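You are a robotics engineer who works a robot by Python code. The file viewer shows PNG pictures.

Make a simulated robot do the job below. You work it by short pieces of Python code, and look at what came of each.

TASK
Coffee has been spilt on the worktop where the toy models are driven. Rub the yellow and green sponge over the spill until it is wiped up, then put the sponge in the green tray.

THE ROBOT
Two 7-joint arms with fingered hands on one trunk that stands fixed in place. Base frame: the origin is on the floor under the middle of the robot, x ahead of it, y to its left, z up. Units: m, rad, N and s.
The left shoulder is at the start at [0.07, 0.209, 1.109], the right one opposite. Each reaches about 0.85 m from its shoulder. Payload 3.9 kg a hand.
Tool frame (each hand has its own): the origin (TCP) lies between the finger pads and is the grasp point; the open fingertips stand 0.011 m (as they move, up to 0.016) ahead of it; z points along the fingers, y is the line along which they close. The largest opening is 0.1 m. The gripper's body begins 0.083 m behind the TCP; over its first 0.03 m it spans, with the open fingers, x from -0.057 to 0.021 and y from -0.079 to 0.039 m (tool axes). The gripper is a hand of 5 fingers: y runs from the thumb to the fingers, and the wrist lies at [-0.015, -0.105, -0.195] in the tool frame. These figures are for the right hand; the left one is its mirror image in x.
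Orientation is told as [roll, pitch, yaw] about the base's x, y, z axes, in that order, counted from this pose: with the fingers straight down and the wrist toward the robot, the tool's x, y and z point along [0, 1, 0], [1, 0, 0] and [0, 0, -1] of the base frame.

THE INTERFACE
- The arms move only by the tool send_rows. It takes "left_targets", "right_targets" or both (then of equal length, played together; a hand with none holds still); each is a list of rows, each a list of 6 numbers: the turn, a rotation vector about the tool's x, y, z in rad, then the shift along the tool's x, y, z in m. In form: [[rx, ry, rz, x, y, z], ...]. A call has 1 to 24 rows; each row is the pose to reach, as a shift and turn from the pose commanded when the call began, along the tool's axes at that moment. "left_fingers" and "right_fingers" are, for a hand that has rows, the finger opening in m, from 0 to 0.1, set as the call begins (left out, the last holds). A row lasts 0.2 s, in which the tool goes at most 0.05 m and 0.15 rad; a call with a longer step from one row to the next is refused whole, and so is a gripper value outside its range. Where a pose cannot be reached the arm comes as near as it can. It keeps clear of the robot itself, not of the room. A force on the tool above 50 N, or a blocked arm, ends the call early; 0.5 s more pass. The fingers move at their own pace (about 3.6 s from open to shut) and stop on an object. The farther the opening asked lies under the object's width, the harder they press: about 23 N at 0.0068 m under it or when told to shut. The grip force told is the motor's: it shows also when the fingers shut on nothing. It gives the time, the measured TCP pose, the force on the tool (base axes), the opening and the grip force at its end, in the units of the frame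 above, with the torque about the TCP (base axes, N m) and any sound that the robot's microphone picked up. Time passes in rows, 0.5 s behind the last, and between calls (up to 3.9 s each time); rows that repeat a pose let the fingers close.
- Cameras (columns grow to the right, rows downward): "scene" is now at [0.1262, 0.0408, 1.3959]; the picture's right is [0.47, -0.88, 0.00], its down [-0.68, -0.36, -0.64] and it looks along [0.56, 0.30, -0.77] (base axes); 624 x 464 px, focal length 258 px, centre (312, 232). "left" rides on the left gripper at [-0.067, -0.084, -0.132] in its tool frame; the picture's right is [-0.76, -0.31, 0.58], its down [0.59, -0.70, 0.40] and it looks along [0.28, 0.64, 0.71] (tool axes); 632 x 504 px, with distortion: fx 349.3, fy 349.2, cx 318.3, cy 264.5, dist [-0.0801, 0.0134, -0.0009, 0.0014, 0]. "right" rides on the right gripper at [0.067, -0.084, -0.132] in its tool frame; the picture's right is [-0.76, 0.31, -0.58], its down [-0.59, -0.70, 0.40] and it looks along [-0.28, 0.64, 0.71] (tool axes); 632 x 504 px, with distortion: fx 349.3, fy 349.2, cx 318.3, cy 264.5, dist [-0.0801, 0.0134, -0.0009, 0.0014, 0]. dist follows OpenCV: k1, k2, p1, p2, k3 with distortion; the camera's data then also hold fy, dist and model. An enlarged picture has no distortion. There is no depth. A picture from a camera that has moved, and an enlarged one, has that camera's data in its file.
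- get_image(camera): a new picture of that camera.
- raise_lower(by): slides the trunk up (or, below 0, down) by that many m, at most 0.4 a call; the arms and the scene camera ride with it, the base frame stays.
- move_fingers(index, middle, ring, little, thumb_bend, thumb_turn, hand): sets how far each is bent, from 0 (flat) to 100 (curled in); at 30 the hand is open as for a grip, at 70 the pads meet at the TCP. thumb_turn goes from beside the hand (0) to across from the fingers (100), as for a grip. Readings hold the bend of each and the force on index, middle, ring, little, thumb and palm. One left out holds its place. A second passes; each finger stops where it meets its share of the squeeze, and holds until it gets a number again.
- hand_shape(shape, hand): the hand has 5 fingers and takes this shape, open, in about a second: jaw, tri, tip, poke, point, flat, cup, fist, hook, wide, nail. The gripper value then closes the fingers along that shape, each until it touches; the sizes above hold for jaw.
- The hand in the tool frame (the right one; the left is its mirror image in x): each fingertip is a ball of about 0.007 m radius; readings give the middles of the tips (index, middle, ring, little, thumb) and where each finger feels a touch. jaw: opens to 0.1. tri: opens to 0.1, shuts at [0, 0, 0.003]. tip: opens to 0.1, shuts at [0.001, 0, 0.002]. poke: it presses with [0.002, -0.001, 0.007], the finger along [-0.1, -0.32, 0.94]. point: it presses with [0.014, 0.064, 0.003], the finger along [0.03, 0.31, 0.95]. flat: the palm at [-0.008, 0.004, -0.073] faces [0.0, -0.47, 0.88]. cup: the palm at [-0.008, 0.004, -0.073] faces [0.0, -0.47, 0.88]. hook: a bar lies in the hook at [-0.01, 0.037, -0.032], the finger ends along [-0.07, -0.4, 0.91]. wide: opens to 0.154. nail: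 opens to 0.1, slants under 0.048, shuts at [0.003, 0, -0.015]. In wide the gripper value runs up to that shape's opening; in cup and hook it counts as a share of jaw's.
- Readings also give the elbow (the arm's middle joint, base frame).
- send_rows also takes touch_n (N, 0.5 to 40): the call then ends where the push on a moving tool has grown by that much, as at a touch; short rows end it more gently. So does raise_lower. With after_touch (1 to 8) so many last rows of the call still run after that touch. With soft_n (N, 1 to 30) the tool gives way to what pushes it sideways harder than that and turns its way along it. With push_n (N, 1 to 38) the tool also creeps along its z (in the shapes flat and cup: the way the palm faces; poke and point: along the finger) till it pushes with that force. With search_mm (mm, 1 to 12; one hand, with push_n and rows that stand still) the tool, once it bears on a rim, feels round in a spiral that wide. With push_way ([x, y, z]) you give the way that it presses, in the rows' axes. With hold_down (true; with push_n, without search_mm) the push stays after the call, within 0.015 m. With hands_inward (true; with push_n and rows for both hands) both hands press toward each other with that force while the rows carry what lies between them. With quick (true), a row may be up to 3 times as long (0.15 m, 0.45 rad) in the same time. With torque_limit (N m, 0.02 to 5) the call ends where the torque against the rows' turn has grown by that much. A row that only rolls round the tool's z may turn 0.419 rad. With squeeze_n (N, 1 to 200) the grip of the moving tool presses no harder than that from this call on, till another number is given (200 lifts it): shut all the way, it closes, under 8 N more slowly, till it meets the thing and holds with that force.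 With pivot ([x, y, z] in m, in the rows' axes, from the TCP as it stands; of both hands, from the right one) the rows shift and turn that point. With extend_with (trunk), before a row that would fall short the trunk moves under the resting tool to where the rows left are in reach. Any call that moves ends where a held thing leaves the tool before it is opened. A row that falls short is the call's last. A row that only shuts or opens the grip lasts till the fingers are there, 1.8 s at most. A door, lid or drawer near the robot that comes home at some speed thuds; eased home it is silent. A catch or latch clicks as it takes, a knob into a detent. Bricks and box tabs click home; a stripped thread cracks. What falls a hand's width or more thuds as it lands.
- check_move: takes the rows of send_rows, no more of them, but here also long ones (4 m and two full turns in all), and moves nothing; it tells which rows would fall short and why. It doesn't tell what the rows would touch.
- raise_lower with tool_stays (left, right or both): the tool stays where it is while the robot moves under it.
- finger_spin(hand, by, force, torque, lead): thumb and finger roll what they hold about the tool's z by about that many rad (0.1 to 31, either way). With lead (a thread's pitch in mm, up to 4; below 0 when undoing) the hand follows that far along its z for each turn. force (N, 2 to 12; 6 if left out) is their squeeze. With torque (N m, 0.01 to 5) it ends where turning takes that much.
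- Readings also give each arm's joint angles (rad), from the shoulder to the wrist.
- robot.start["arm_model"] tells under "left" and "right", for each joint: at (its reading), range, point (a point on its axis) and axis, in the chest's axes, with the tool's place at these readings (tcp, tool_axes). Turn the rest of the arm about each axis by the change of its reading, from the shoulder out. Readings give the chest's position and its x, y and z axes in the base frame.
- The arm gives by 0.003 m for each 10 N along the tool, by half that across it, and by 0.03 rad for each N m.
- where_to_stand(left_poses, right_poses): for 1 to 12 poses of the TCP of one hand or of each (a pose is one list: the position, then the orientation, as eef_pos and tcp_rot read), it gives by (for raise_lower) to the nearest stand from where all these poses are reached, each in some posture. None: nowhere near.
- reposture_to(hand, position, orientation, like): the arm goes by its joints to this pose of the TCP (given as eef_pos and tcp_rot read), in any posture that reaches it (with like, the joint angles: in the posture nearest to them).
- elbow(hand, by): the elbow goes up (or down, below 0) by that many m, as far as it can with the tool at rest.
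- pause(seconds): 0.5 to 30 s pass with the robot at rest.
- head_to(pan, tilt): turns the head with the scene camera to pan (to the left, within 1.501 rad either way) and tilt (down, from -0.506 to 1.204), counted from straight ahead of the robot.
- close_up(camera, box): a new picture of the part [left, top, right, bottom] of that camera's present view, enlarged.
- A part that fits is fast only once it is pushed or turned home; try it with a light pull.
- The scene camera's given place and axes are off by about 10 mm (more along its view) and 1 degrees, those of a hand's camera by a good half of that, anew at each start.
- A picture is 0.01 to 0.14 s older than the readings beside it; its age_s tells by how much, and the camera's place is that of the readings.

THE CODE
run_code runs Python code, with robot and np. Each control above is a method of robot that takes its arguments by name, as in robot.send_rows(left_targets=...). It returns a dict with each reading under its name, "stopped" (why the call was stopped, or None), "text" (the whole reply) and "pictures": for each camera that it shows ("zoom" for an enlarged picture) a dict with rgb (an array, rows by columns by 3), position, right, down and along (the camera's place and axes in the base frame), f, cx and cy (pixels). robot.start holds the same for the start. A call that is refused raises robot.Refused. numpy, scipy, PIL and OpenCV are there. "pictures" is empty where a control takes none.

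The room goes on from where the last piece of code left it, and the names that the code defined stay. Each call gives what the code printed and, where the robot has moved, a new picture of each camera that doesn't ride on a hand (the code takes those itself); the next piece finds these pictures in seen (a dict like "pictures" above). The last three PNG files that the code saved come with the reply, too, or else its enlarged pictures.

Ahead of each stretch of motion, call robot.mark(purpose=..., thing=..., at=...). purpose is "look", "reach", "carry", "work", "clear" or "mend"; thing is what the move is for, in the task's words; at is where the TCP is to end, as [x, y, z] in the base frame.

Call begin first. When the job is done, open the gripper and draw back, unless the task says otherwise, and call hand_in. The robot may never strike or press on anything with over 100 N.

Request:
begin()

```text
The code runs in /workdir/runs/start0.
time_s: 0.0
left_eef_pos: [0.3803, 0.4628, 1.1582]
left_tcp_rot: [-0.001, 0.0, 0.426]
left_force: [-0.2, 0.1, 0.2]
left_moment: [-0.03, 0.01, -0.04]
left_opening: 0.0995
left_finger_force: 0.0
left_shape: jaw
left_bend: [30.0, 30.0, 30.0, 30.0, 30.0, 98.0]
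left_finger forces: [0.0, 0.0, 0.0, 0.0, 0.0, 0.0]
left_fingertips: [[-0.0062, 0.0546, -0.0003], [0.0113, 0.0567, 0.0039], [0.0279, 0.0583, 0.0001], [0.0427, 0.054, -0.021], [0.0002, -0.0586, 0.0034]]
left_joint angles: [2.862, 1.726, 1.178, 1.995, 0.34, 2.522, 2.695]
left_elbow: [0.0756, 0.497, 1.0884]
right_eef_pos: [0.4935, -0.0004, 1.1474]
right_tcp_rot: [0.0, 0.0, 0.425]
right_force: [0.0, 0.1, -0.1]
right_moment: [0.02, 0.0, 0.0]
right_opening: 0.0999
right_finger_force: 0.1
right_shape: jaw
right_bend: [30.0, 30.0, 30.0, 30.0, 30.0, 98.0]
right_finger forces: [0.1, 0.1, 0.0, 0.1, 0.1, 0.1]
right_fingertips: [[0.0062, 0.0554, 0.0001], [-0.0111, 0.0571, 0.004], [-0.0275, 0.0568, -0.0002], [-0.0429, 0.0527, -0.0209], [0.0003, -0.0579, 0.0027]]
right_joint angles: [2.545, 0.572, 1.159, 1.808, 1.599, 1.276, -2.752]
right_elbow: [0.2239, -0.3423, 1.3152]
trunk travel left (down, up): [-0.751, 0.089]
chest position: [-0.0, -0.0009, 1.1095]
chest axes: [[1.0, 0.0, 0.0], [0.0, 1.0, 0.0], [0.0, 0.0, 1.0]]
head pan, tilt: [0.492, 0.878]
at 0 s; pictures: scene
```

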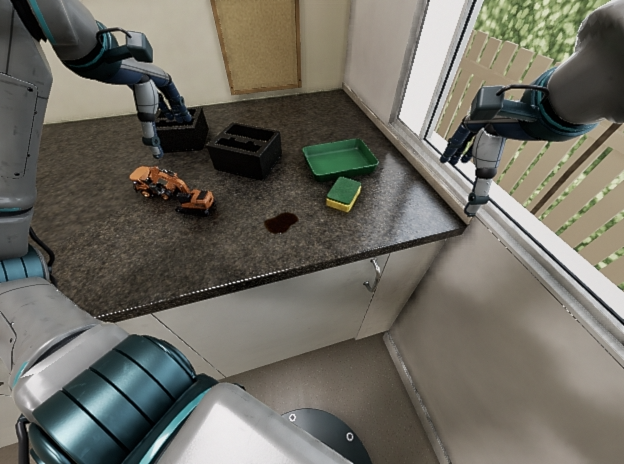

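```python
from PIL import Image
s=robot.start
print(s.keys())
p=s['pictures']['scene']
print({k:v for k,v in p.items() if k!='rgb'})
print(s['arm_model'])
z=robot.close_up(camera='scene',box=[240,120,400,250])
pz=z['pictures']['zoom']; print({k:v for k,v in pz.items() if k!='rgb'}, pz['rgb'].shape)
Image.fromarray(pz['rgb']).save('z1.png')
L=robot.get_image(camera='left')['pictures']['left']; R=robot.get_image(camera='right')['pictures']['right']
print({k:v for k,v in L.items() if k!='rgb'});print({k:v for k,v in R.items() if k!='rgb'})
Image.fromarray(L['rgb']).save('L.png');Image.fromarray(R['rgb']).save('R.png')
```

```text
dict_keys(['stopped', 'text', 'time_s', 'left_eef_pos', 'left_tcp_rot', 'left_force', 'left_moment', 'left_opening', 'left_finger_force', 'left_shape', 'left_bend', 'left_finger forces', 'left_fingertips', 'left_joint angles', 'left_elbow', 'right_eef_pos', 'right_tcp_rot', 'right_force', 'right_moment', 'right_opening', 'right_finger_force', 'right_shape', 'right_bend', 'right_finger forces', 'right_fingertips', 'right_joint angles', 'right_elbow', 'trunk travel left (down, up)', 'chest position', 'chest axes', 'head pan, tilt', 'pictures', 'arm_model'])
{'position': array([0.1262, 0.0408, 1.3959]), 'right': array([ 0.4725, -0.8813,  0.    ]), 'down': array([-0.678 , -0.3635, -0.6389]), 'along': array([ 0.5631,  0.3019, -0.7693]), 'f': 258.0, 'cx': 312.0, 'cy': 232.0, 'age_s': 0.123}
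{'left': {'at': [2.86217, 1.72613, 1.1788, 1.99526, 0.34086, 2.5227, 2.69479], 'range': [[-1.15192, 2.96706], [-0.40143, 2.56563], [-2.56563, 2.56563], [0.03491, 2.51327], [-2.86234, 2.86234], [-2.86234, 2.86234], [-3.00197, 3.00197]], 'point': [[0.07, 0.1395, 0.0], [0.07, 0.2087, 0.0], [0.0663, 0.2941, -0.0129], [0.0761, 0.4976, -0.0199], [0.1452, 0.4963, 0.0679], [0.2785, 0.4329, 0.2432], [0.3086, 0.4466, 0.1992]], 'axis': [[0.0, -1.0, 0.0], [-0.9612, 0.0, 0.2759], [0.0427, -0.988, 0.1487], [0.7841, -0.0591, -0.6178], [-0.5818, 0.2765, -0.7649], [-0.8684, 0.4642, 0.1744], [-0.5483, -0.2482, 0.7986]], 'slides': [False, False, False, False, False, False, False], 'tcp': [0.3805, 0.4627, 0.0482], 'tool_axes': [[-0.4123, 0.911, 0.0001], [0.911, 0.4123, 0.0], [0.0, 0.0001, -1.0]]}, 'right': {'at': [2.54521, 0.57299, 1.1596, 1.80868, 1.59872, 1.27671, -2.75151], 'range': [[-1.15192, 2.96706], [-0.40143, 2.56563], [-2.56563, 2.56563], [0.03491, 2.51327], [-2.86234, 2.86234], [-2.86234, 2.86234], [-3.00197, 3.00197]], 'point': [[0.07, -0.1395, 0.0], [0.07, -0.2088, 0.0], [0.1108, -0.2556, 0.0601], [0.2241, -0.3421, 0.2058], [0.2939, -0.2579, 0.2291], [0.4041, -0.0571, 0.2331], [0.4343, -0.0435, 0.1892]], 'axis': [[0.0, -1.0, 0.0], [0.8273, 0.0, -0.5617], [0.472, -0.5422, 0.6952], [-0.6367, 0.3358, 0.6942], [0.4814, 0.8763, 0.0176], [-0.2961, 0.7454, -0.5973], [0.5479, 0.2486, -0.7988]], 'slides': [False, False, False, False, False, False, False], 'tcp': [0.4937, 0.0, 0.0382], 'tool_axes': [[-0.4127, 0.9109, 0.0004], [0.9109, 0.4127, -0.0002], [-0.0004, 0.0003, -1.0]]}}
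{'position': array([0.1262, 0.0408, 1.3959]), 'right': array([ 0.4725, -0.8813,  0.    ]), 'down': array([-0.678 , -0.3635, -0.6389]), 'along': array([ 0.5631,  0.3019, -0.7693]), 'f': 920.9, 'cx': 283.4, 'cy': 399.8, 'age_s': 0.123} (464, 624, 3)
{'position': array([0.3309, 0.3681, 1.289 ]), 'right': array([ 0.0336, -0.8172, -0.5754]), 'down': array([-0.8832,  0.2453, -0.3998]), 'along': array([ 0.4677,  0.5216, -0.7135]), 'f': 349.3, 'cx': 318.3, 'cy': 264.5, 'fy': 349.2, 'dist': array([-0.0801,  0.0134, -0.0009,  0.0014,  0.    ]), 'model': 'radial', 'age_s': 0.1}
{'position': array([0.3893, 0.0254, 1.2802]), 'right': array([ 0.5913, -0.5635,  0.5769]), 'down': array([-0.3971, -0.8261, -0.3999]), 'along': array([ 0.7019,  0.0074, -0.7123]), 'f': 349.3, 'cx': 318.3, 'cy': 264.5, 'fy': 349.2, 'dist': array([-0.0801,  0.0134, -0.0009,  0.0014,  0.    ]), 'model': 'radial', 'age_s': 0.116}
at 0 s; pictures: z1.png, L.png, R.png
```

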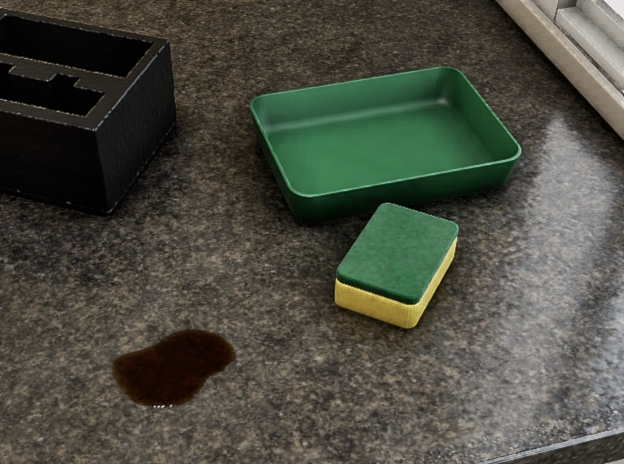

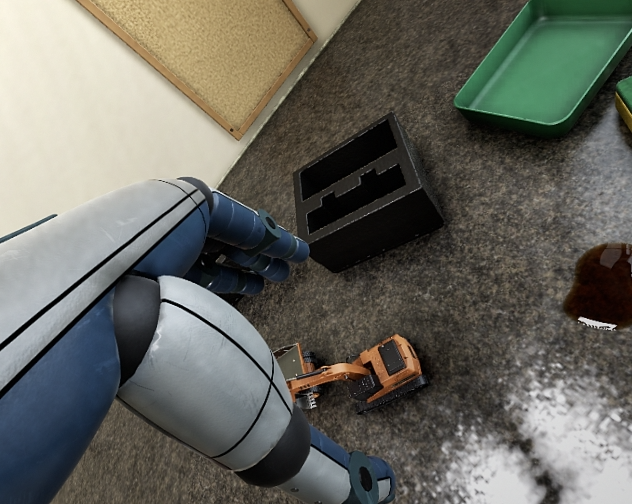

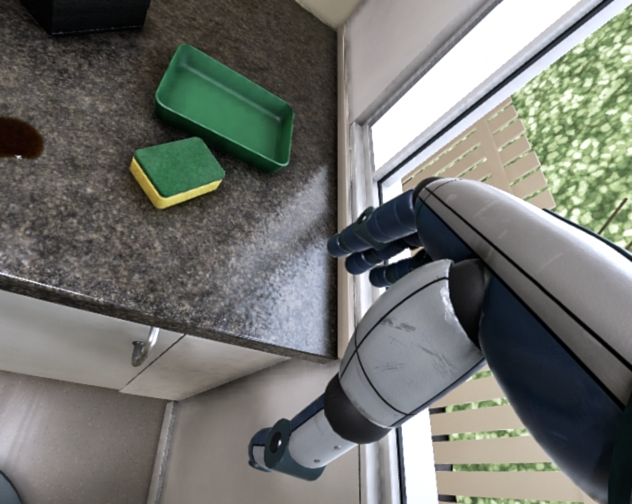

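```python
import cv2
def cu(cam,box,name):
    q=robot.close_up(camera=cam,box=box)['pictures']['zoom']
    Image.fromarray(q['rgb']).save(name); print(name,{k:v for k,v in q.items() if k!='rgb'},q['rgb'].shape)
    return q
S0=p
zS=cu('scene',[310,168,378,219],'zS.png')
zR=cu('right',[115,120,240,220],'zR.png')
zR2=cu('right',[120,30,320,190],'zR2.png')
```

```text
zS.png {'position': array([0.1262, 0.0408, 1.3959]), 'right': array([ 0.4725, -0.8813,  0.    ]), 'down': array([-0.678 , -0.3635, -0.6389]), 'along': array([ 0.5631,  0.3019, -0.7693]), 'f': 2347.3, 'cx': 20.9, 'cy': 582.3, 'age_s': 0.123} (464, 624, 3)
zR.png {'position': array([0.3893, 0.0254, 1.2802]), 'right': array([ 0.5913, -0.5635,  0.5769]), 'down': array([-0.3971, -0.8261, -0.3999]), 'along': array([ 0.7019,  0.0074, -0.7123]), 'f': 1653.2, 'cx': 1004.9, 'cy': 714.2, 'age_s': 0.116} (504, 632, 3)
zR2.png {'position': array([0.3893, 0.0254, 1.2802]), 'right': array([ 0.5913, -0.5635,  0.5769]), 'down': array([-0.3971, -0.8261, -0.3999]), 'along': array([ 0.7019,  0.0074, -0.7123]), 'f': 1009.6, 'cx': 619.0, 'cy': 720.4, 'age_s': 0.116} (504, 632, 3)
at 0 s; pictures: zS.png, zR.png, zR2.png
```

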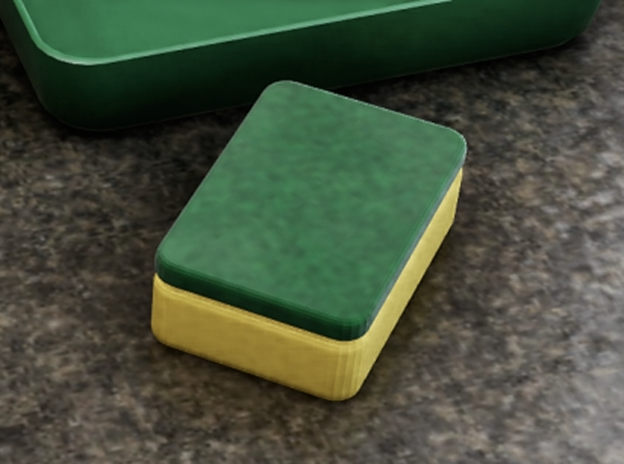

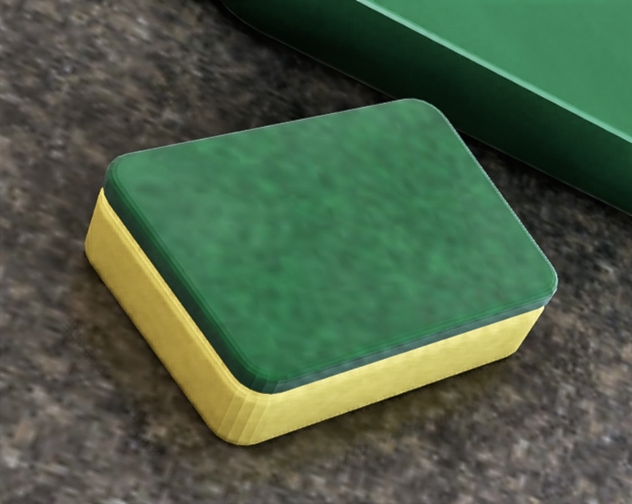

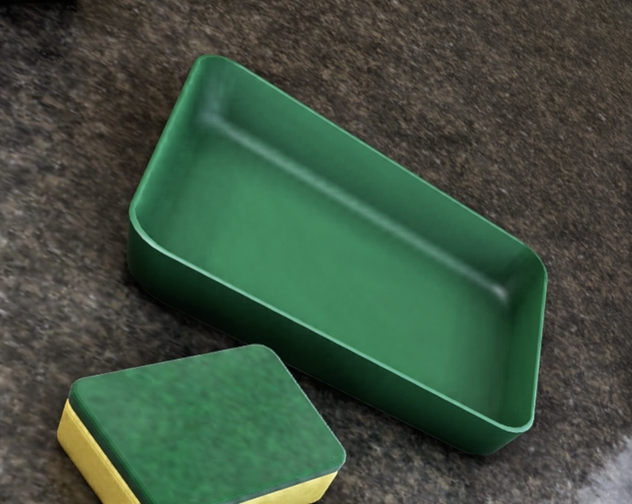

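```python
def ray(c,u,v):
    if 'dist' in c and c.get('dist') is not None:
        K=np.array([[c['f'],0,c['cx']],[0,c.get('fy',c['f']),c['cy']],[0,0,1]])
        x,y=cv2.undistortPoints(np.array([[[u,v]]],float),K,np.array(c['dist']))[0,0]
    else:
        x,y=(u-c['cx'])/c['f'],(v-c['cy'])/c['f']
    d=np.array(c['along'])+x*np.array(c['right'])+y*np.array(c['down'])
    return np.array(c['position']),d/np.linalg.norm(d)
def tri(*obs):
    A=np.zeros((3,3));b=np.zeros(3);rs=[ray(*o) for o in obs]
    for o,d in rs:
        M=np.eye(3)-np.outer(d,d);A+=M;b+=M@o
    X=np.linalg.solve(A,b)
    return X,[round(float(np.linalg.norm(np.cross(X-o,d))),4) for o,d in rs]
def onz(c,u,v,z):
    o,d=ray(c,u,v);return o+d*(z-o[2])/d[2]
def proj(c,X):
    d=np.array(X)-c['position'];x,y,z=d@c['right'],d@c['down'],d@c['along']
    x/=z;y/=z
    if 'dist' in c:
        k1,k2,p1,p2,k3=c['dist'];r2=x*x+y*y;f=1+k1*r2+k2*r2*r2
        x,y=x*f+2*p1*x*y+p2*(r2+2*x*x),y*f+p1*(r2+2*y*y)+2*p2*x*y
    return np.array([c['cx']+c['f']*x,c['cy']+c.get('fy',c['f'])*y])
np.set_printoptions(precision=4,suppress=True)
sp={'A':((276,74),(428,94)),'B':((473,136),(566,287)),'C':((357,326),(256,388)),'D':((152,259),(108,158)),'Cb':((345,402),(238,446))}
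for k,(a,b) in sp.items(): print(k,tri((zS,*a),(zR,*b)))
tr={'farL':((251,99),(206,54),(454,104)),'farR':((456,66),(548,262),None),'nearR':((521,154),(530,432),None),'nearL':((298,197),(130,217),(561,126))}
for k,(a,b,c) in tr.items():
    print(k,tri((pz,*a),(zR2,*b)))
    if c: print(k,'SL',tri((pz,*a),(L,*c)),'RL',tri((zR2,*b),(L,*c)))
zL=cu('left',[500,210,632,350],'zL.png')
zS2=cu('scene',[250,198,314,246],'zS2.png')
zR3=cu('right',[0,90,110,180],'zR3.png')
```

```text
A (array([0.6626, 0.2426, 0.9538]), [0.0024, 0.0024])
B (array([0.6638, 0.1809, 0.954 ]), [0.0031, 0.0031])
C (array([0.5768, 0.18  , 0.9505]), [0.0022, 0.0022])
D (array([0.5801, 0.2436, 0.9461]), [0.0031, 0.0031])
Cb (array([0.5846, 0.1834, 0.9135]), [0.0033, 0.0033])
farL (array([0.7321, 0.3973, 0.9544]), [0.0007, 0.0007])
farL SL (array([0.7439, 0.4047, 0.9436]), [0.0012, 0.0012]) RL (array([0.7383, 0.4045, 0.9481]), [0.001, 0.001])
farR (array([0.8563, 0.2597, 0.9606]), [0.002, 0.002])
nearR (array([0.7686, 0.1697, 0.9546]), [0.003, 0.003])
nearL (array([0.635 , 0.3023, 0.9569]), [0.0047, 0.0047])
nearL SL (array([0.6402, 0.3048, 0.9443]), [0.0022, 0.0022]) RL (array([0.6356, 0.3072, 0.9539]), [0.0051, 0.0051])
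zL.png {'position': array([0.3309, 0.3681, 1.289 ]), 'right': array([ 0.0336, -0.8172, -0.5754]), 'down': array([-0.8832,  0.2453, -0.3998]), 'along': array([ 0.4677,  0.5216, -0.7135]), 'f': 1179.3, 'cx': -561.6, 'cy': 194.8, 'age_s': 0.1} (504, 632, 3)
zS2.png {'position': array([0.1262, 0.0408, 1.3959]), 'right': array([ 0.4725, -0.8813,  0.    ]), 'down': array([-0.678 , -0.3635, -0.6389]), 'along': array([ 0.5631,  0.3019, -0.7693]), 'f': 2494.0, 'cx': 602.0, 'cy': 328.7, 'age_s': 0.123} (464, 624, 3)
zR3.png {'position': array([0.3893, 0.0254, 1.2802]), 'right': array([ 0.5913, -0.5635,  0.5769]), 'down': array([-0.3971, -0.8261, -0.3999]), 'along': array([ 0.7019,  0.0074, -0.7123]), 'f': 1675.5, 'cx': 1667.5, 'cy': 916.9, 'age_s': 0.116} (504, 632, 3)
at 0 s; pictures: zL.png, zS2.png, zR3.png
```

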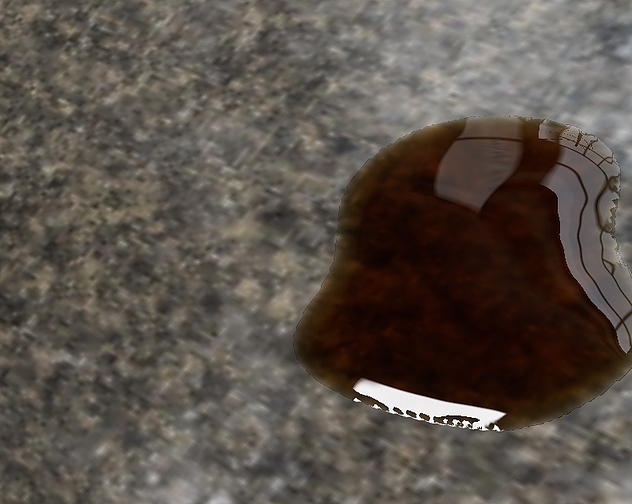

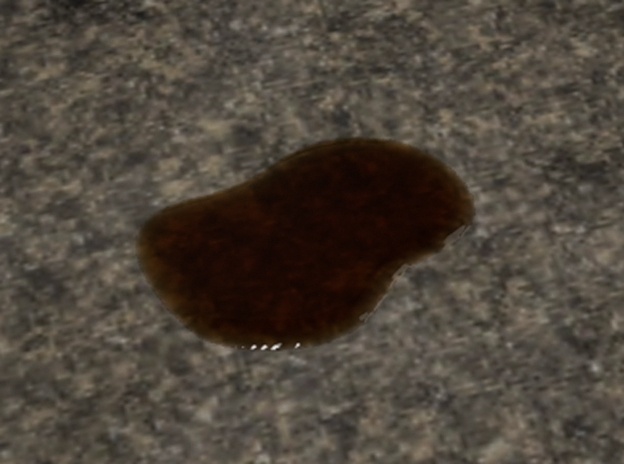

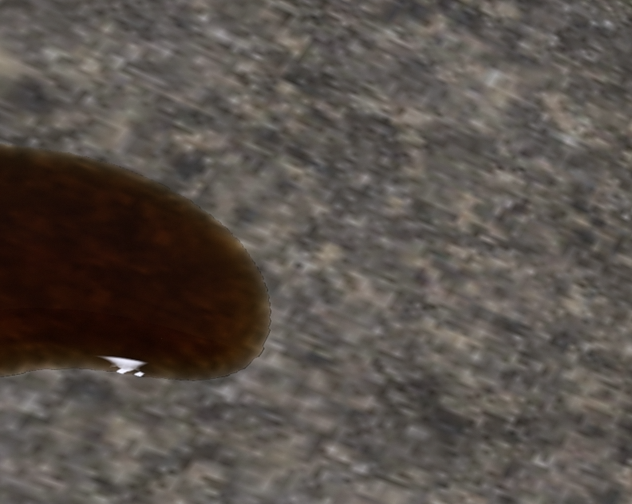

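```python
def projN(c,X):
    d=X-c['position'];x,y,z=d@c['right'],d@c['down'],d@c['along']
    x=x/z;y=y/z
    bad=(z<=0)
    if 'dist' in c:
        k1,k2,p1,p2,k3=c['dist'];r2=x*x+y*y;f=1+k1*r2+k2*r2*r2
        bad|=r2>2.2
        x,y=x*f+2*p1*x*y+p2*(r2+2*x*x),y*f+p1*(r2+2*y*y)+2*p2*x*y
    u=c['cx']+c['f']*x;v=c['cy']+c.get('fy',c['f'])*y
    u[bad]=-10;v[bad]=-10
    return u,v
def ortho(c,z,xr=(0.2,1.0),yr=(-0.1,0.7),res=0.00125,grid=0.1):
    xs=np.arange(xr[1],xr[0],-res);ys=np.arange(yr[1],yr[0],-res)
    X,Y=np.meshgrid(xs,ys,indexing='ij');P=np.stack([X,Y,np.full_like(X,z)],-1)
    u,v=projN(c,P)
    im=cv2.remap(np.ascontiguousarray(c['rgb']),u.astype('f4'),v.astype('f4'),cv2.INTER_LINEAR)
    if grid:
        for x in np.arange(np.ceil(xr[0]/grid)*grid,xr[1],grid):
            r=int((xr[1]-x)/res);cv2.line(im,(0,r),(im.shape[1],r),(0,160,255),1);cv2.putText(im,'x%.2f'%x,(2,r-2),0,0.4,(255,255,0),1)
        for y in np.arange(np.ceil(yr[0]/grid)*grid,yr[1],grid):
            cc=int((yr[1]-y)/res);cv2.line(im,(cc,0),(cc,im.shape[0]),(0,160,255),1);cv2.putText(im,'y%.2f'%y,(cc+2,12),0,0.4,(255,255,0),1)
    return im
for n,c in (('oS',S0),('oL',L),('oR',R)):
    Image.fromarray(ortho(c,0.913)).save(n+'.png')
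```

```text
at 0 s; pictures: oS.png, oL.png, oR.png
```

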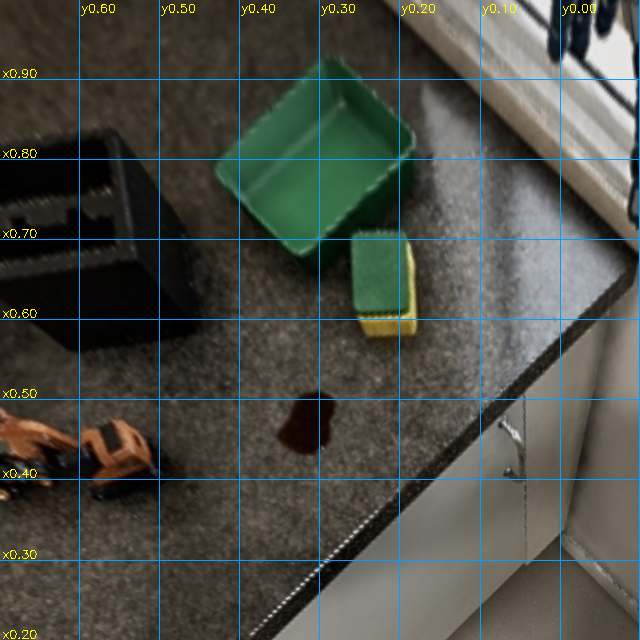

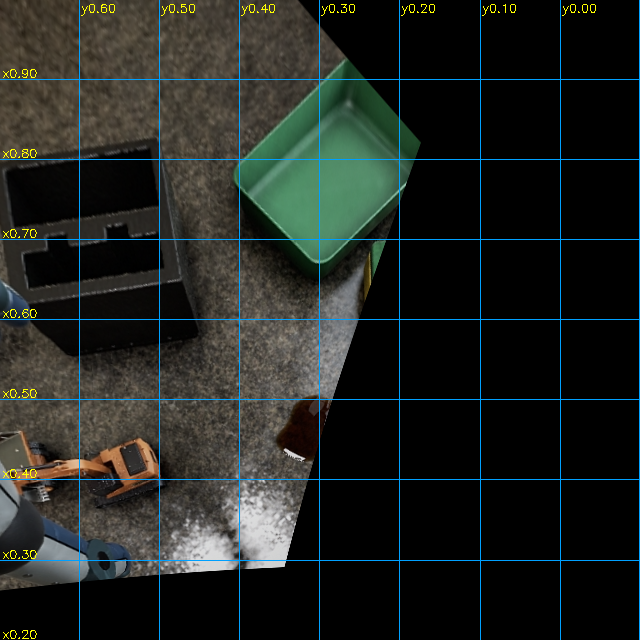

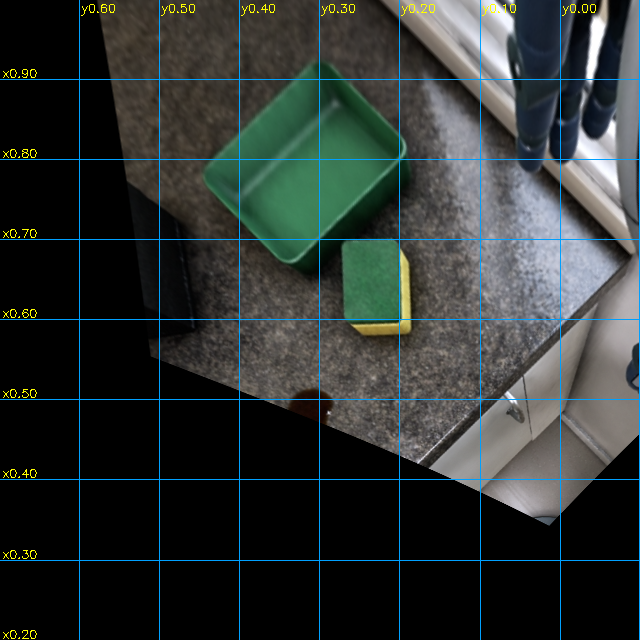

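```python
from scipy.spatial.transform import Rotation as Rot, Slerp
R0=np.array([[0,1,0],[1,0,0],[0,0,-1.]]).T
def RM(rpy): return Rot.from_euler('xyz',rpy).as_matrix()@R0
def RPY(M): return Rot.from_matrix(M@R0.T).as_euler('xyz')
def rel(p0,M0,p1,M1):
    return list(map(float,np.r_[Rot.from_matrix(M0.T@M1).as_rotvec(),M0.T@(np.array(p1)-p0)]))
p0=np.array(s['left_eef_pos']);M0=RM(s['left_tcp_rot'])
print(M0.T)
poses=[([0.615,0.212,1.02],[0,0,-1.57]),([0.615,0.212,0.937],[0,0,-1.57]),([0.615,0.212,0.97],[0,0,-1.57]),([0.47,0.315,0.97],[0,0,-1.57]),([0.47,0.315,0.937],[0,0,-1.57]),([0.42,0.315,0.937],[0,0,-1.57]),([0.52,0.315,1.0],[0,0,-1.57]),([0.75,0.283,1.0],[0,0,-0.8]),([0.75,0.283,0.94],[0,0,-0.8])]
r=robot.check_move(left_targets=[rel(p0,M0,a,RM(b)) for a,b in poses]);print(r['text'])
r=robot.where_to_stand(left_poses=[a+b for a,b in poses]);print(r['text'])
```

```text
[[-0.4132  0.9106 -0.001 ]
 [ 0.9106  0.4132  0.    ]
 [ 0.0004 -0.0009 -1.    ]]
left hand would fall short: row 8, 9 (row 8: the arm is stretched; short by 0.027 m and 0.087 rad; no clear posture reaches the last pose from here; it does with the tool turned by [0.367, -0.384, 0.0] rad about the base axes; with extend_with the robot looks for a place from which the rows are in reach)
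left fingertips at the last pose, as now bent (base frame): [[0.784, 0.239, 0.939], [0.798, 0.249, 0.935], [0.81, 0.261, 0.939], [0.818, 0.274, 0.96], [0.71, 0.324, 0.936]]
by: None
at 0 s; pictures: scene
```

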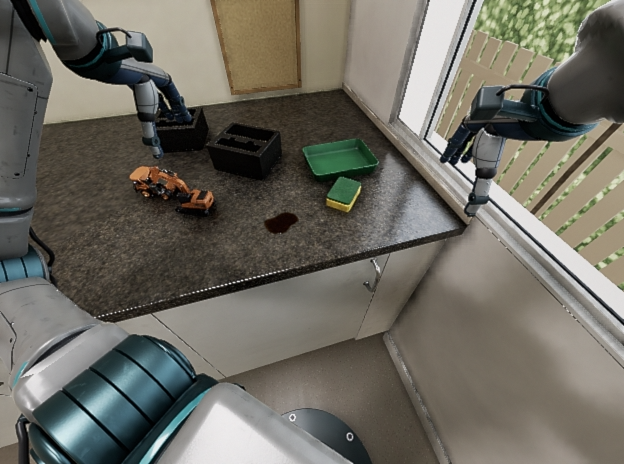

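```python
for k,(a,b,c) in tr.items(): print(k,onz(pz,*a,0.952),onz(zR2,*b,0.952),onz(L,*c,0.952) if c else None)
for pos,rpy in [([0.75,0.283],[0,0,-0.4]),([0.75,0.283],[0,0,-0.2]),([0.735,0.275],[0,0,-0.8]),([0.735,0.275],[0,0,-0.6]),([0.735,0.28],[0,0,-0.5]),([0.74,0.283],[0,0,-0.4]),([0.75,0.283],[0,0,0.0])]:
    ps=poses[:7]+[(pos+[1.0],rpy),(pos+[0.94],rpy)]
    r=robot.check_move(left_targets=[rel(p0,M0,a,RM(b)) for a,b in ps]);print(pos,rpy,r['text'][:260])
```

```text
farL [0.7343 0.3984 0.952 ] [0.7356 0.401  0.952 ] [0.7321 0.4039 0.952 ]
farR [0.867  0.2624 0.952 ] [0.8722 0.2679 0.952 ] None
nearR [0.7682 0.168  0.952 ] [0.7753 0.1736 0.952 ] None
nearL [0.6346 0.3007 0.952 ] [0.6434 0.3121 0.952 ] [0.6305 0.307  0.952 ]
[0.75, 0.283] [0, 0, -0.4] every row is in reach
left fingertips at the last pose, as now bent (base frame): [[0.798, 0.256, 0.939], [0.807, 0.271, 0.935], [0.814, 0.286, 0.939], [0.816, 0.301, 0.96], [0.697, 0.305, 0.936]]
[0.75, 0.283] [0, 0, -0.2] every row is in reach
left fingertips at the last pose, as now bent (base frame): [[0.803, 0.266, 0.939], [0.808, 0.282, 0.935], [0.812, 0.299, 0.939], [0.811, 0.314, 0.96], [0.693, 0.294, 0.936]]
[0.735, 0.275] [0, 0, -0.8] every row is in reach
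left fingertips at the last pose, as now bent (base frame): [[0.769, 0.231, 0.939], [0.782, 0.241, 0.935], [0.795, 0.253, 0.939], [0.803, 0.266, 0.96], [0.695, 0.316, 0.936]]
[0.735, 0.275] [0, 0, -0.6] every row is in reach
left fingertips at the last pose, as now bent (base frame): [[0.777, 0.239, 0.939], [0.788, 0.252, 0.935], [0.799, 0.265, 0.939], [0.804, 0.28, 0.96], [0.687, 0.308, 0.936]]
[0.735, 0.28] [0, 0, -0.5] every row is in reach
left fingertips at the last pose, as now bent (base frame): [[0.78, 0.248, 0.939], [0.79, 0.262, 0.935], [0.799, 0.276, 0.939], [0.803, 0.292, 0.96], [0.684, 0.308, 0.936]]
[0.74, 0.283] [0, 0, -0.4] every row is in reach
left fingertips at the last pose, as now bent (base frame): [[0.788, 0.256, 0.939], [0.797, 0.271, 0.935], [0.804, 0.286, 0.939], [0.806, 0.301, 0.96], [0.687, 0.305, 0.936]]
[0.75, 0.283] [0, 0, 0.0] every row is in reach
left fingertips at the last pose, as now bent (base frame): [[0.805, 0.277, 0.939], [0.807, 0.294, 0.935], [0.808, 0.311, 0.939], [0.804, 0.326, 0.96], [0.692, 0.283, 0.936]]
at 0 s; pictures: scene
```

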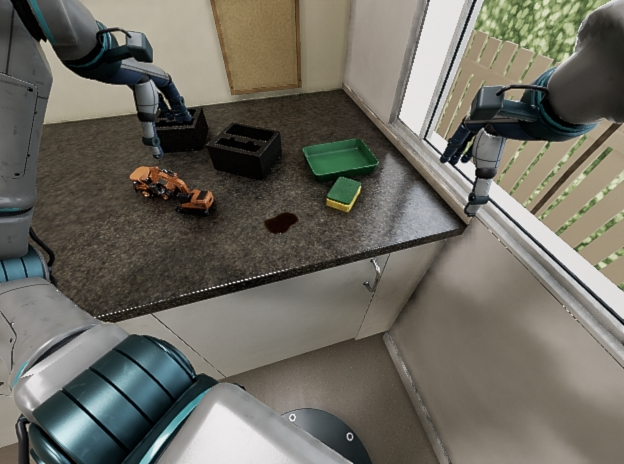

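```python
cmd_p=p0.copy();cmd_M=M0.copy()
def show(r):
    for k in ('stopped','time_s','left_eef_pos','left_tcp_rot','left_force','left_moment','left_opening','left_finger_force','left_finger forces','left_fingertips','left_joint angles','left_elbow','chest position'):
        print(k,r.get(k))
    for l in r['text'].splitlines():
        if not (l.startswith('left_') or l.startswith('right_') or l.startswith('chest') or l.startswith('time_s') or l.startswith('head') or l.startswith('trunk')): print('>>',l)
        elif 'touch' in l or 'mean' in l: print('>>',l)
def ease(n):
    t=np.arange(1,n+1)/n; return t*t*(3-2*t)
def bez(P,t):
    P=[np.array(q,float) for q in P]
    while len(P)>1: P=[(1-t)*a+t*b for a,b in zip(P[:-1],P[1:])]
    return P[0]
def path(ctrl,M1,n):
    sl=Slerp([0,1],Rot.from_matrix([cmd_M,M1]))
    return [(bez([cmd_p]+ctrl,t),sl(t).as_matrix()) for t in ease(n)]
def rows_of(ps): return [rel(cmd_p,cmd_M,a,M) for a,M in ps]
def go(ps,**kw):
    global cmd_p,cmd_M,last
    r=robot.send_rows(left_targets=rows_of(ps),**kw);last=r
    if r['stopped'] is None: cmd_p,cmd_M=np.array(ps[-1][0],float),ps[-1][1]
    else: cmd_p,cmd_M=np.array(r['left_eef_pos']),RM(r['left_tcp_rot'])
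    show(r);return r
Mg=RM([0,0,-1.57])
ps=path([[0.50,0.37,1.15],[0.61,0.225,1.09],[0.615,0.212,1.01]],Mg,22)
c=robot.check_move(left_targets=rows_of(ps));print(c['text'])
if c['text'].startswith('every row'):
    robot.mark(purpose='reach',thing='yellow and green sponge',at=[0.615,0.212,0.937])
    r=go(ps,left_fingers=0.09)
    L1=robot.get_image(camera='left')['pictures']['left'];Image.fromarray(L1['rgb']).save('L1.png')
    R1=robot.get_image(camera='right')['pictures']['right'];Image.fromarray(R1['rgb']).save('R1.png')
```

```text
every row is in reach
left fingertips at the last pose, as now bent (base frame): [[0.609, 0.157, 1.009], [0.626, 0.155, 1.005], [0.643, 0.154, 1.009], [0.658, 0.158, 1.03], [0.615, 0.27, 1.006]]
stopped None
time_s 4.7
left_eef_pos [0.6148, 0.2111, 1.0104]
left_tcp_rot [0.003, -0.002, -1.573]
left_force [0.6, 0.6, 0.0]
left_moment [-0.03, -0.02, 0.0]
left_opening 0.0905
left_finger_force 0.2
left_finger forces [0.0, 0.1, 0.1, 0.1, 0.0, 0.0]
left_fingertips [[-0.0055, 0.051, 0.0012], [0.0118, 0.0518, 0.0032], [0.0282, 0.0526, -0.0002], [0.0433, 0.0499, -0.0189], [0.0002, -0.0527, 0.0027]]
left_joint angles [1.918, 0.703, 1.222, 0.997, 1.944, 1.749, 1.26]
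left_elbow [0.2941, 0.375, 1.1818]
chest position [0.0001, -0.001, 1.1094]
>> left joints allow a turn about the tool's z of: [0.349, -1.047]
at 5 s; pictures: scene, L1.png, R1.png
```

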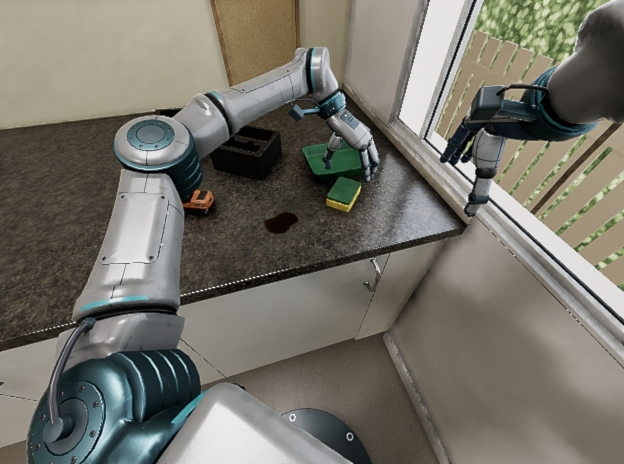

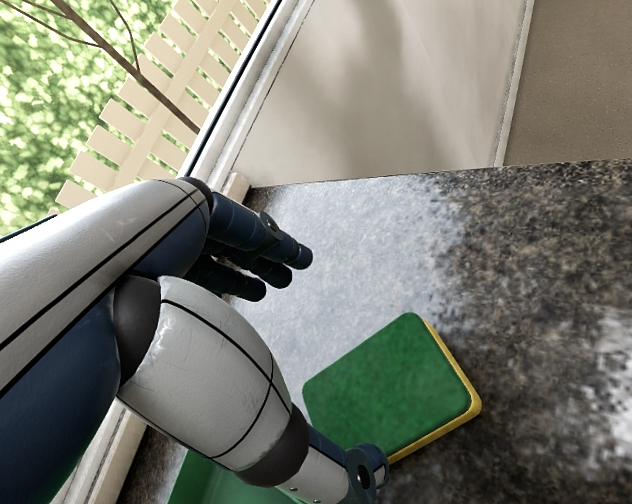

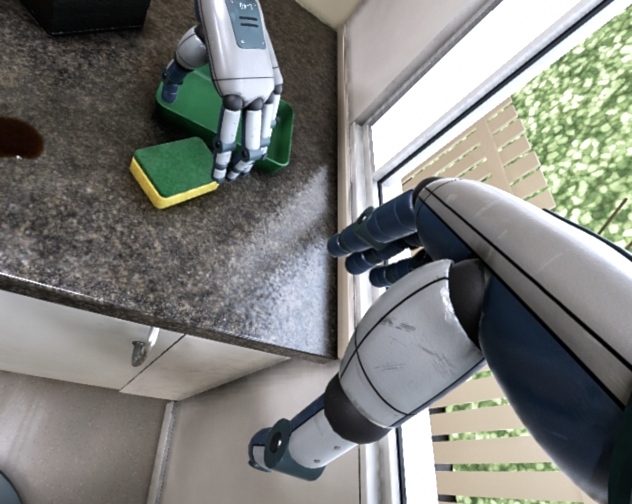

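```python
def tips(r): return np.array(r['left_eef_pos'])+np.array(r['left_fingertips'])@RM(r['left_tcp_rot']).T
def mark_pts(c,pts,name,col=(255,0,0)):
    im=np.ascontiguousarray(c['rgb']).copy()
    for X in pts:
        u,v=proj(c,X); rad=0.007*c['f']/((np.array(X)-c['position'])@c['along'])
        cv2.circle(im,(int(round(u)),int(round(v))),int(rad),col,1)
    Image.fromarray(im).save(name)
T=tips(last);print(T)
zL1=cu('left',[230,220,530,500],'a.png');mark_pts(zL1,T,'a.png')
zR4=cu('right',[125,60,305,215],'b.png');mark_pts(zR4,T,'b.png')
zS4=cu('scene',[300,135,404,215],'c.png');mark_pts(zS4,T,'c.png')
```

```text
[[0.6092 0.1601 1.0093]
 [0.6265 0.1593 1.0073]
 [0.6429 0.1584 1.0108]
 [0.6579 0.1611 1.0295]
 [0.6151 0.2638 1.0076]]
a.png {'position': array([0.5484, 0.2957, 1.1394]), 'right': array([-0.7556,  0.3058, -0.5793]), 'down': array([ 0.5903,  0.7011, -0.4   ]), 'along': array([ 0.2838, -0.6442, -0.7102]), 'f': 592.7, 'cx': 203.2, 'cy': 77.3, 'age_s': 0.09} (504, 632, 3)
b.png {'position': array([0.3894, 0.0254, 1.2801]), 'right': array([ 0.5913, -0.5634,  0.577 ]), 'down': array([-0.3971, -0.8262, -0.3998]), 'along': array([ 0.7019,  0.0073, -0.7123]), 'f': 1062.7, 'cx': 646.6, 'cy': 655.0, 'age_s': 0.106} (504, 632, 3)
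c.png {'position': array([0.1263, 0.0407, 1.3957]), 'right': array([ 0.4725, -0.8813, -0.0001]), 'down': array([-0.6781, -0.3634, -0.6389]), 'along': array([ 0.563 ,  0.302 , -0.7693]), 'f': 1496.4, 'cx': 80.0, 'cy': 562.6, 'age_s': 0.113} (464, 624, 3)
at 5 s; pictures: a.png, b.png, c.png
```

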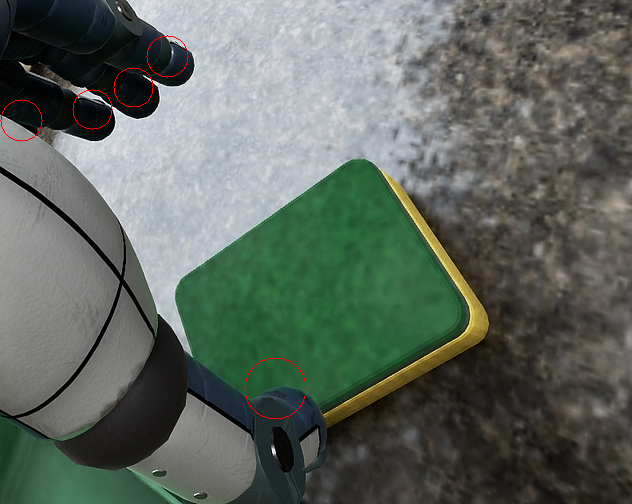

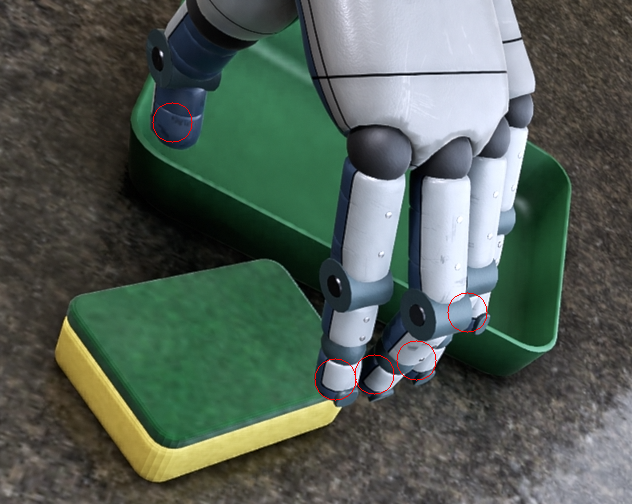

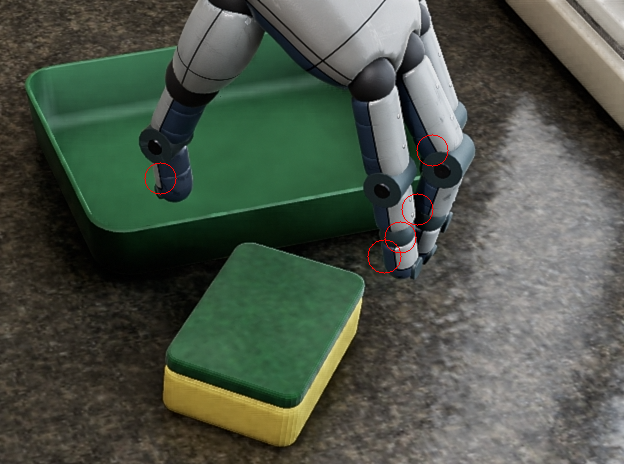

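```python
def corr(c,dx,dy):
    c=dict(c);c['cx']=c['cx']+dx*c['f'];c['cy']=c['cy']+dy*c['f'];return c
cS=lambda c:corr(c,15/1496,6/1496)
cR=lambda c:corr(c,3/1062,4/1062)
cL=lambda c:corr(c,3/593,8/593)
lp={'B':(170,288),'C':(364,151),'D':(472,322)}
for k in 'ABCD':
    o=[(cS(zS),*sp[k][0]),(cR(zR),*sp[k][1])]
    if k in lp:o.append((cL(zL1),*lp[k]))
    print(k,tri(*o), onz(cL(zL1),*lp[k],0.948) if k in lp else None)
print('Db',tri((cS(zS),154,338),(cR(zR),86,255),(cL(zL1),487,333)))
print('Cb',tri((cS(zS),345,402),(cR(zR),238,446)))
```

```text
A (array([0.6727, 0.2534, 0.944 ]), [0.0003, 0.0003]) None
B (array([0.6786, 0.1917, 0.9399]), [0.0013, 0.0012, 0.0005]) [0.6738 0.1959 0.948 ]
C (array([0.5824, 0.1885, 0.9417]), [0.0015, 0.0007, 0.0022]) [0.5796 0.1935 0.948 ]
D (array([0.5834, 0.2531, 0.9394]), [0.0019, 0.0024, 0.0038]) [0.579  0.2572 0.948 ]
Db (array([0.5854, 0.2518, 0.9053]), [0.0019, 0.0009, 0.0027])
Cb (array([0.5895, 0.1907, 0.9066]), [0.001, 0.001])
at 5 s; pictures: none, as the robot has not moved
```

```python
Mg=RM([0,0,-1.555])
robot.mark(purpose='reach',thing='yellow and green sponge',at=[0.622,0.221,0.932])
r=go(path([[0.622,0.221,0.995],[0.622,0.221,0.97],[0.622,0.221,0.932]],Mg,9))
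L2=robot.get_image(camera='left')['pictures']['left']
T=tips(last);print(T)
zL2=cu('left',[230,170,530,450],'a.png');mark_pts(cL(zL2),T,'a.png')
zR5=cu('right',[105,80,285,235],'b.png');mark_pts(cR(zR5),T,'b.png')
zS5=cu('scene',[300,145,404,225],'c.png');mark_pts(cS(zS5),T,'c.png')
```

```text
stopped None
time_s 7.0
left_eef_pos [0.6222, 0.2205, 0.9307]
left_tcp_rot [0.003, -0.002, -1.561]
left_force [-0.7, 0.7, 0.2]
left_moment [0.02, -0.04, 0.02]
left_opening 0.0905
left_finger_force 0.1
left_finger forces [0.0, 0.0, 0.1, 0.0, 0.0, 0.1]
left_fingertips [[-0.0055, 0.051, 0.0012], [0.0118, 0.0518, 0.0032], [0.0282, 0.0526, -0.0002], [0.0433, 0.0499, -0.0189], [0.0002, -0.0527, 0.0027]]
left_joint angles [1.778, 0.721, 1.223, 0.997, 1.977, 1.613, 1.236]
left_elbow [0.3001, 0.3792, 1.1485]
chest position [0.0001, -0.001, 1.1094]
>> left joints allow a turn about the tool's z of: [0.524, -1.047]
[[0.6172 0.1694 0.9296]
 [0.6345 0.1688 0.9276]
 [0.6509 0.1682 0.9311]
 [0.6659 0.1711 0.9498]
 [0.6219 0.2732 0.9279]]
a.png {'position': array([0.5542, 0.3047, 1.0609]), 'right': array([-0.7585,  0.2994, -0.5788]), 'down': array([ 0.5833,  0.7082, -0.398 ]), 'along': array([ 0.2907, -0.6394, -0.7118]), 'f': 601.2, 'cx': 203.0, 'cy': 167.8, 'age_s': 0.112} (504, 632, 3)
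b.png {'position': array([0.3894, 0.0254, 1.2801]), 'right': array([ 0.5913, -0.5636,  0.5768]), 'down': array([-0.3971, -0.8261, -0.3999]), 'along': array([ 0.7019,  0.0074, -0.7123]), 'f': 1068.7, 'cx': 711.5, 'cy': 594.6, 'age_s': 0.094} (504, 632, 3)
c.png {'position': array([0.1262, 0.0407, 1.3957]), 'right': array([ 0.4725, -0.8813, -0.0001]), 'down': array([-0.678 , -0.3634, -0.6389]), 'along': array([ 0.563 ,  0.3019, -0.7693]), 'f': 1496.4, 'cx': 80.0, 'cy': 504.6, 'age_s': 0.101} (464, 624, 3)
at 7 s; pictures: scene, a.png, b.png, c.png
```

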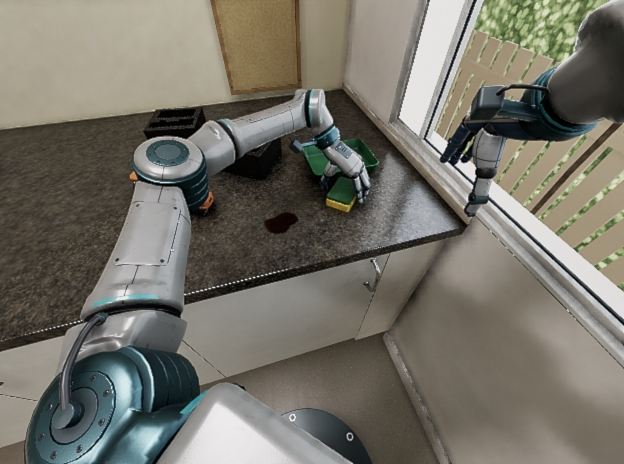

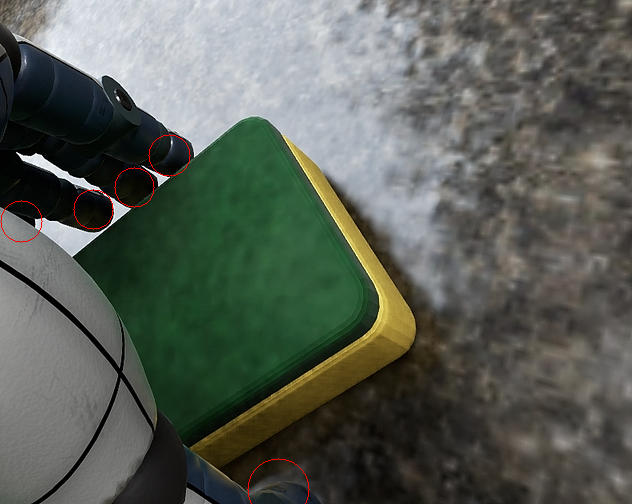

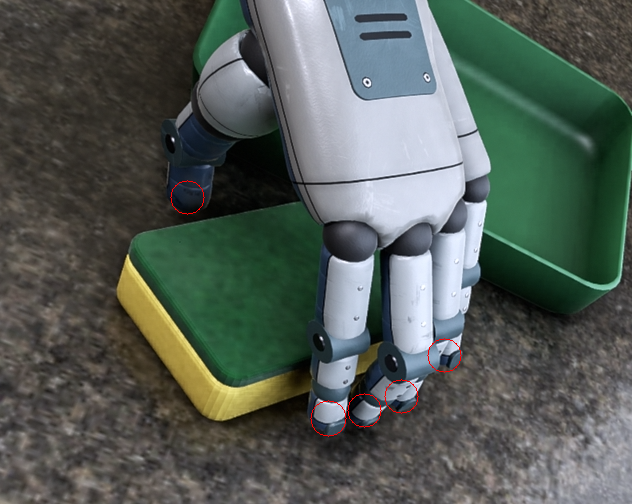

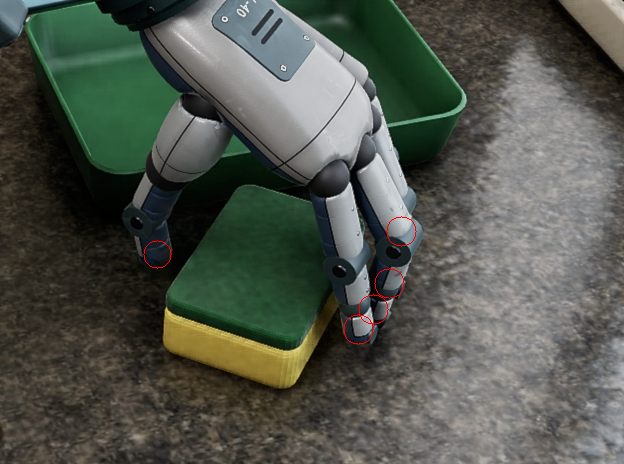

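```python
print('C',tri((cL(zL1),364,151),(cL(zL2),252,108)),tri((cR(zR),256,388),(cL(zL2),252,108)))
print('D',tri((cL(zL1),472,322),(cL(zL2),381,308)),tri((cR(zR),108,158),(cL(zL2),381,308)))
print('Db',tri((cL(zL1),487,333),(cL(zL2),414,340)),tri((cR(zR),86,255),(cL(zL2),414,340)))
for z in (0.90,0.905,0.91):
    print(z,onz(cL(zL2),398,358,z),onz(cL(zL2),222,467,z),onz(cR(zR),262,443,z),onz(cR(zR),505,358,z))
print([onz(cL(zL2),*q,0.940) for q in ((232,128),(80,254),(330,336),(190,424))])
# plane height by texture matching between left views and right view
def score(c1,c2,z,xr,yr):
    a=cv2.cvtColor(ortho(c1,z,xr,yr,0.0005,0),cv2.COLOR_RGB2GRAY).astype('f4');b=cv2.cvtColor(ortho(c2,z,xr,yr,0.0005,0),cv2.COLOR_RGB2GRAY).astype('f4')
    f=lambda x:cv2.GaussianBlur(x,(0,0),2)-cv2.GaussianBlur(x,(0,0),10)
    a,b=f(a),f(b);return (a*b).sum()/np.sqrt((a*a).sum()*(b*b).sum()),cv2.phaseCorrelate(a,b)
for z in np.arange(0.894,0.918,0.003): print(round(z,3),score(cL(L1),cL(L2),z,(0.53,0.57),(0.16,0.24)),score(cR(R),cL(L2),z,(0.53,0.57),(0.16,0.24)))
```

```text
C (array([0.5803, 0.1931, 0.947 ]), [0.0006, 0.0006]) (array([0.5825, 0.188 , 0.942 ]), [0.0004, 0.0004])
D (array([0.5794, 0.2557, 0.9411]), [0.0007, 0.0007]) (array([0.5823, 0.2535, 0.9396]), [0.0034, 0.0034])
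Db (array([0.5819, 0.255 , 0.9125]), [0.0005, 0.0005]) (array([0.5844, 0.2516, 0.9047]), [0.0016, 0.0016])
0.9 [0.5898 0.2526 0.9   ] [0.6509 0.2542 0.9   ] [0.5996 0.1936 0.9   ] [0.6782 0.1966 0.9   ]
0.905 [0.5887 0.2542 0.905 ] [0.6479 0.2558 0.905 ] [0.5968 0.1914 0.905 ] [0.6744 0.1943 0.905 ]
0.91 [0.5876 0.2558 0.91  ] [0.6449 0.2574 0.91  ] [0.5941 0.1892 0.91  ] [0.6706 0.1921 0.91  ]
[array([0.5905, 0.1876, 0.94  ]), array([0.6531, 0.1898, 0.94  ]), array([0.5916, 0.2545, 0.94  ]), array([0.6317, 0.2548, 0.94  ])]
0.894 (np.float32(-0.0004248408), ((-0.3455671466064416, -1.62995086166233), -0.0785866641998291)) (np.float32(-0.16239667), ((-2.078302780647448, 2.6601579577201164), -0.006601585149765015))
0.897 (np.float32(0.0734279), ((-1.129269512142173, -0.6881497076667031), -0.04609546542167663)) (np.float32(0.0071348175), ((-0.42866182874429626, 0.8179478958531519), 0.031663494110107424))
0.9 (np.float32(0.18818353), ((1.6468015050875806, 0.9094658104175792), 0.01337779089808464)) (np.float32(0.075318776), ((-5.3574511225457115, 2.035993273713295), -0.01335668444633484))
0.903 (np.float32(0.3232943), ((0.3632554786937021, 0.5256199548488141), 0.1546791648864746)) (np.float32(-0.011328031), ((-0.2282571905282822, -3.7580443089026616), 0.013485699892044067))
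0.906 (np.float32(0.45382738), ((1.60109541525064, 0.7923672571029599), 0.35416462779045105)) (np.float32(-0.061261468), ((4.269261693078349, 0.4586738504096388), -0.03400197148323059))
0.909 (np.float32(0.5433129), ((0.648689980342624, 1.139014376771371), 0.3241150596737862)) (np.float32(0.007340444), ((-4.499329845703656, -1.1012484658386015), 0.01397006869316101))
0.912 (np.float32(0.5577069), ((-0.5168253433017043, 0.7606739072013156), 0.4605759739875793)) (np.float32(-0.078505695), ((-0.14849672986079554, 0.21079833434551176), 0.06246574282646179))
0.915 (np.float32(0.4790569), ((-2.0929164902927937, 0.6189734376757343), 0.2323135094344616)) (np.float32(-0.116816044), ((-0.3126976762537055, 1.1661781721797482), -0.046952965259552004))
0.918 (np.float32(0.3147677), ((40.98320219174039, -6.764420015498587), -0.008335413336753845)) (np.float32(-0.07164352), ((6.154106240474761, 12.605684695468714), -0.005132753849029541))
at 7 s; pictures: none, as the robot has not moved
```

```python
robot.mark(purpose='reach',thing='yellow and green sponge',at=[0.622,0.221,0.931])
r=go([(cmd_p,cmd_M)],left_fingers=0.0,squeeze_n=20)
print(r['left_bend'])
T=tips(last);print(T)
zL3=cu('left',[230,170,530,450],'a.png')
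zR6=cu('right',[105,80,285,235],'b.png')
zS6=cu('scene',[300,145,404,225],'c.png')
```

```text
stopped None
time_s 12.5
left_eef_pos [0.6217, 0.2213, 0.9319]
left_tcp_rot [0.003, 0.002, -1.561]
left_force [-0.1, 0.9, 2.1]
left_moment [0.11, 0.01, -0.01]
left_opening 0.015
left_finger_force 20.4
left_finger forces [0.0, 0.1, 0.0, 0.0, 0.0, 0.0]
left_fingertips [[-0.0048, 0.0047, 0.0016], [0.0094, -0.0004, 0.0039], [0.0278, 0.003, 0.0004], [0.0415, 0.0039, -0.0135], [-0.003, -0.042, 0.005]]
left_joint angles [1.782, 0.721, 1.222, 0.997, 1.974, 1.614, 1.236]
left_elbow [0.3002, 0.3786, 1.1482]
chest position [-0.0004, -0.0007, 1.1094]
>> left_mean force: [0.01, -0.2, 0.72]
>> right_mean force: [-0.09, 0.06, 0.16]
>> left joints allow a turn about the tool's z of: [0.524, -1.047]
[71.0, 72.0, 71.0, 72.0, 48.0, 98.0]
[[0.617  0.2166 0.9303]
 [0.6311 0.2218 0.928 ]
 [0.6495 0.2186 0.9316]
 [0.6632 0.2178 0.9455]
 [0.6183 0.2633 0.927 ]]
a.png {'position': array([0.5533, 0.305 , 1.0618]), 'right': array([-0.759 ,  0.2998, -0.578 ]), 'down': array([ 0.5821,  0.7102, -0.3959]), 'along': array([ 0.2918, -0.6369, -0.7136]), 'f': 601.2, 'cx': 203.0, 'cy': 167.8, 'age_s': 0.096} (504, 632, 3)
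b.png {'position': array([0.389 , 0.0255, 1.2802]), 'right': array([ 0.5912, -0.5635,  0.577 ]), 'down': array([-0.397 , -0.8261, -0.3999]), 'along': array([ 0.702 ,  0.0074, -0.7121]), 'f': 1068.7, 'cx': 711.5, 'cy': 594.6, 'age_s': 0.112} (504, 632, 3)
c.png {'position': array([0.1259, 0.0409, 1.3957]), 'right': array([ 0.4725, -0.8813,  0.0002]), 'down': array([-0.6779, -0.3635, -0.639 ]), 'along': array([ 0.5633,  0.3018, -0.7692]), 'f': 1496.4, 'cx': 80.0, 'cy': 504.6, 'age_s': 0.119} (464, 624, 3)
at 13 s; pictures: scene, a.png, b.png, c.png
```

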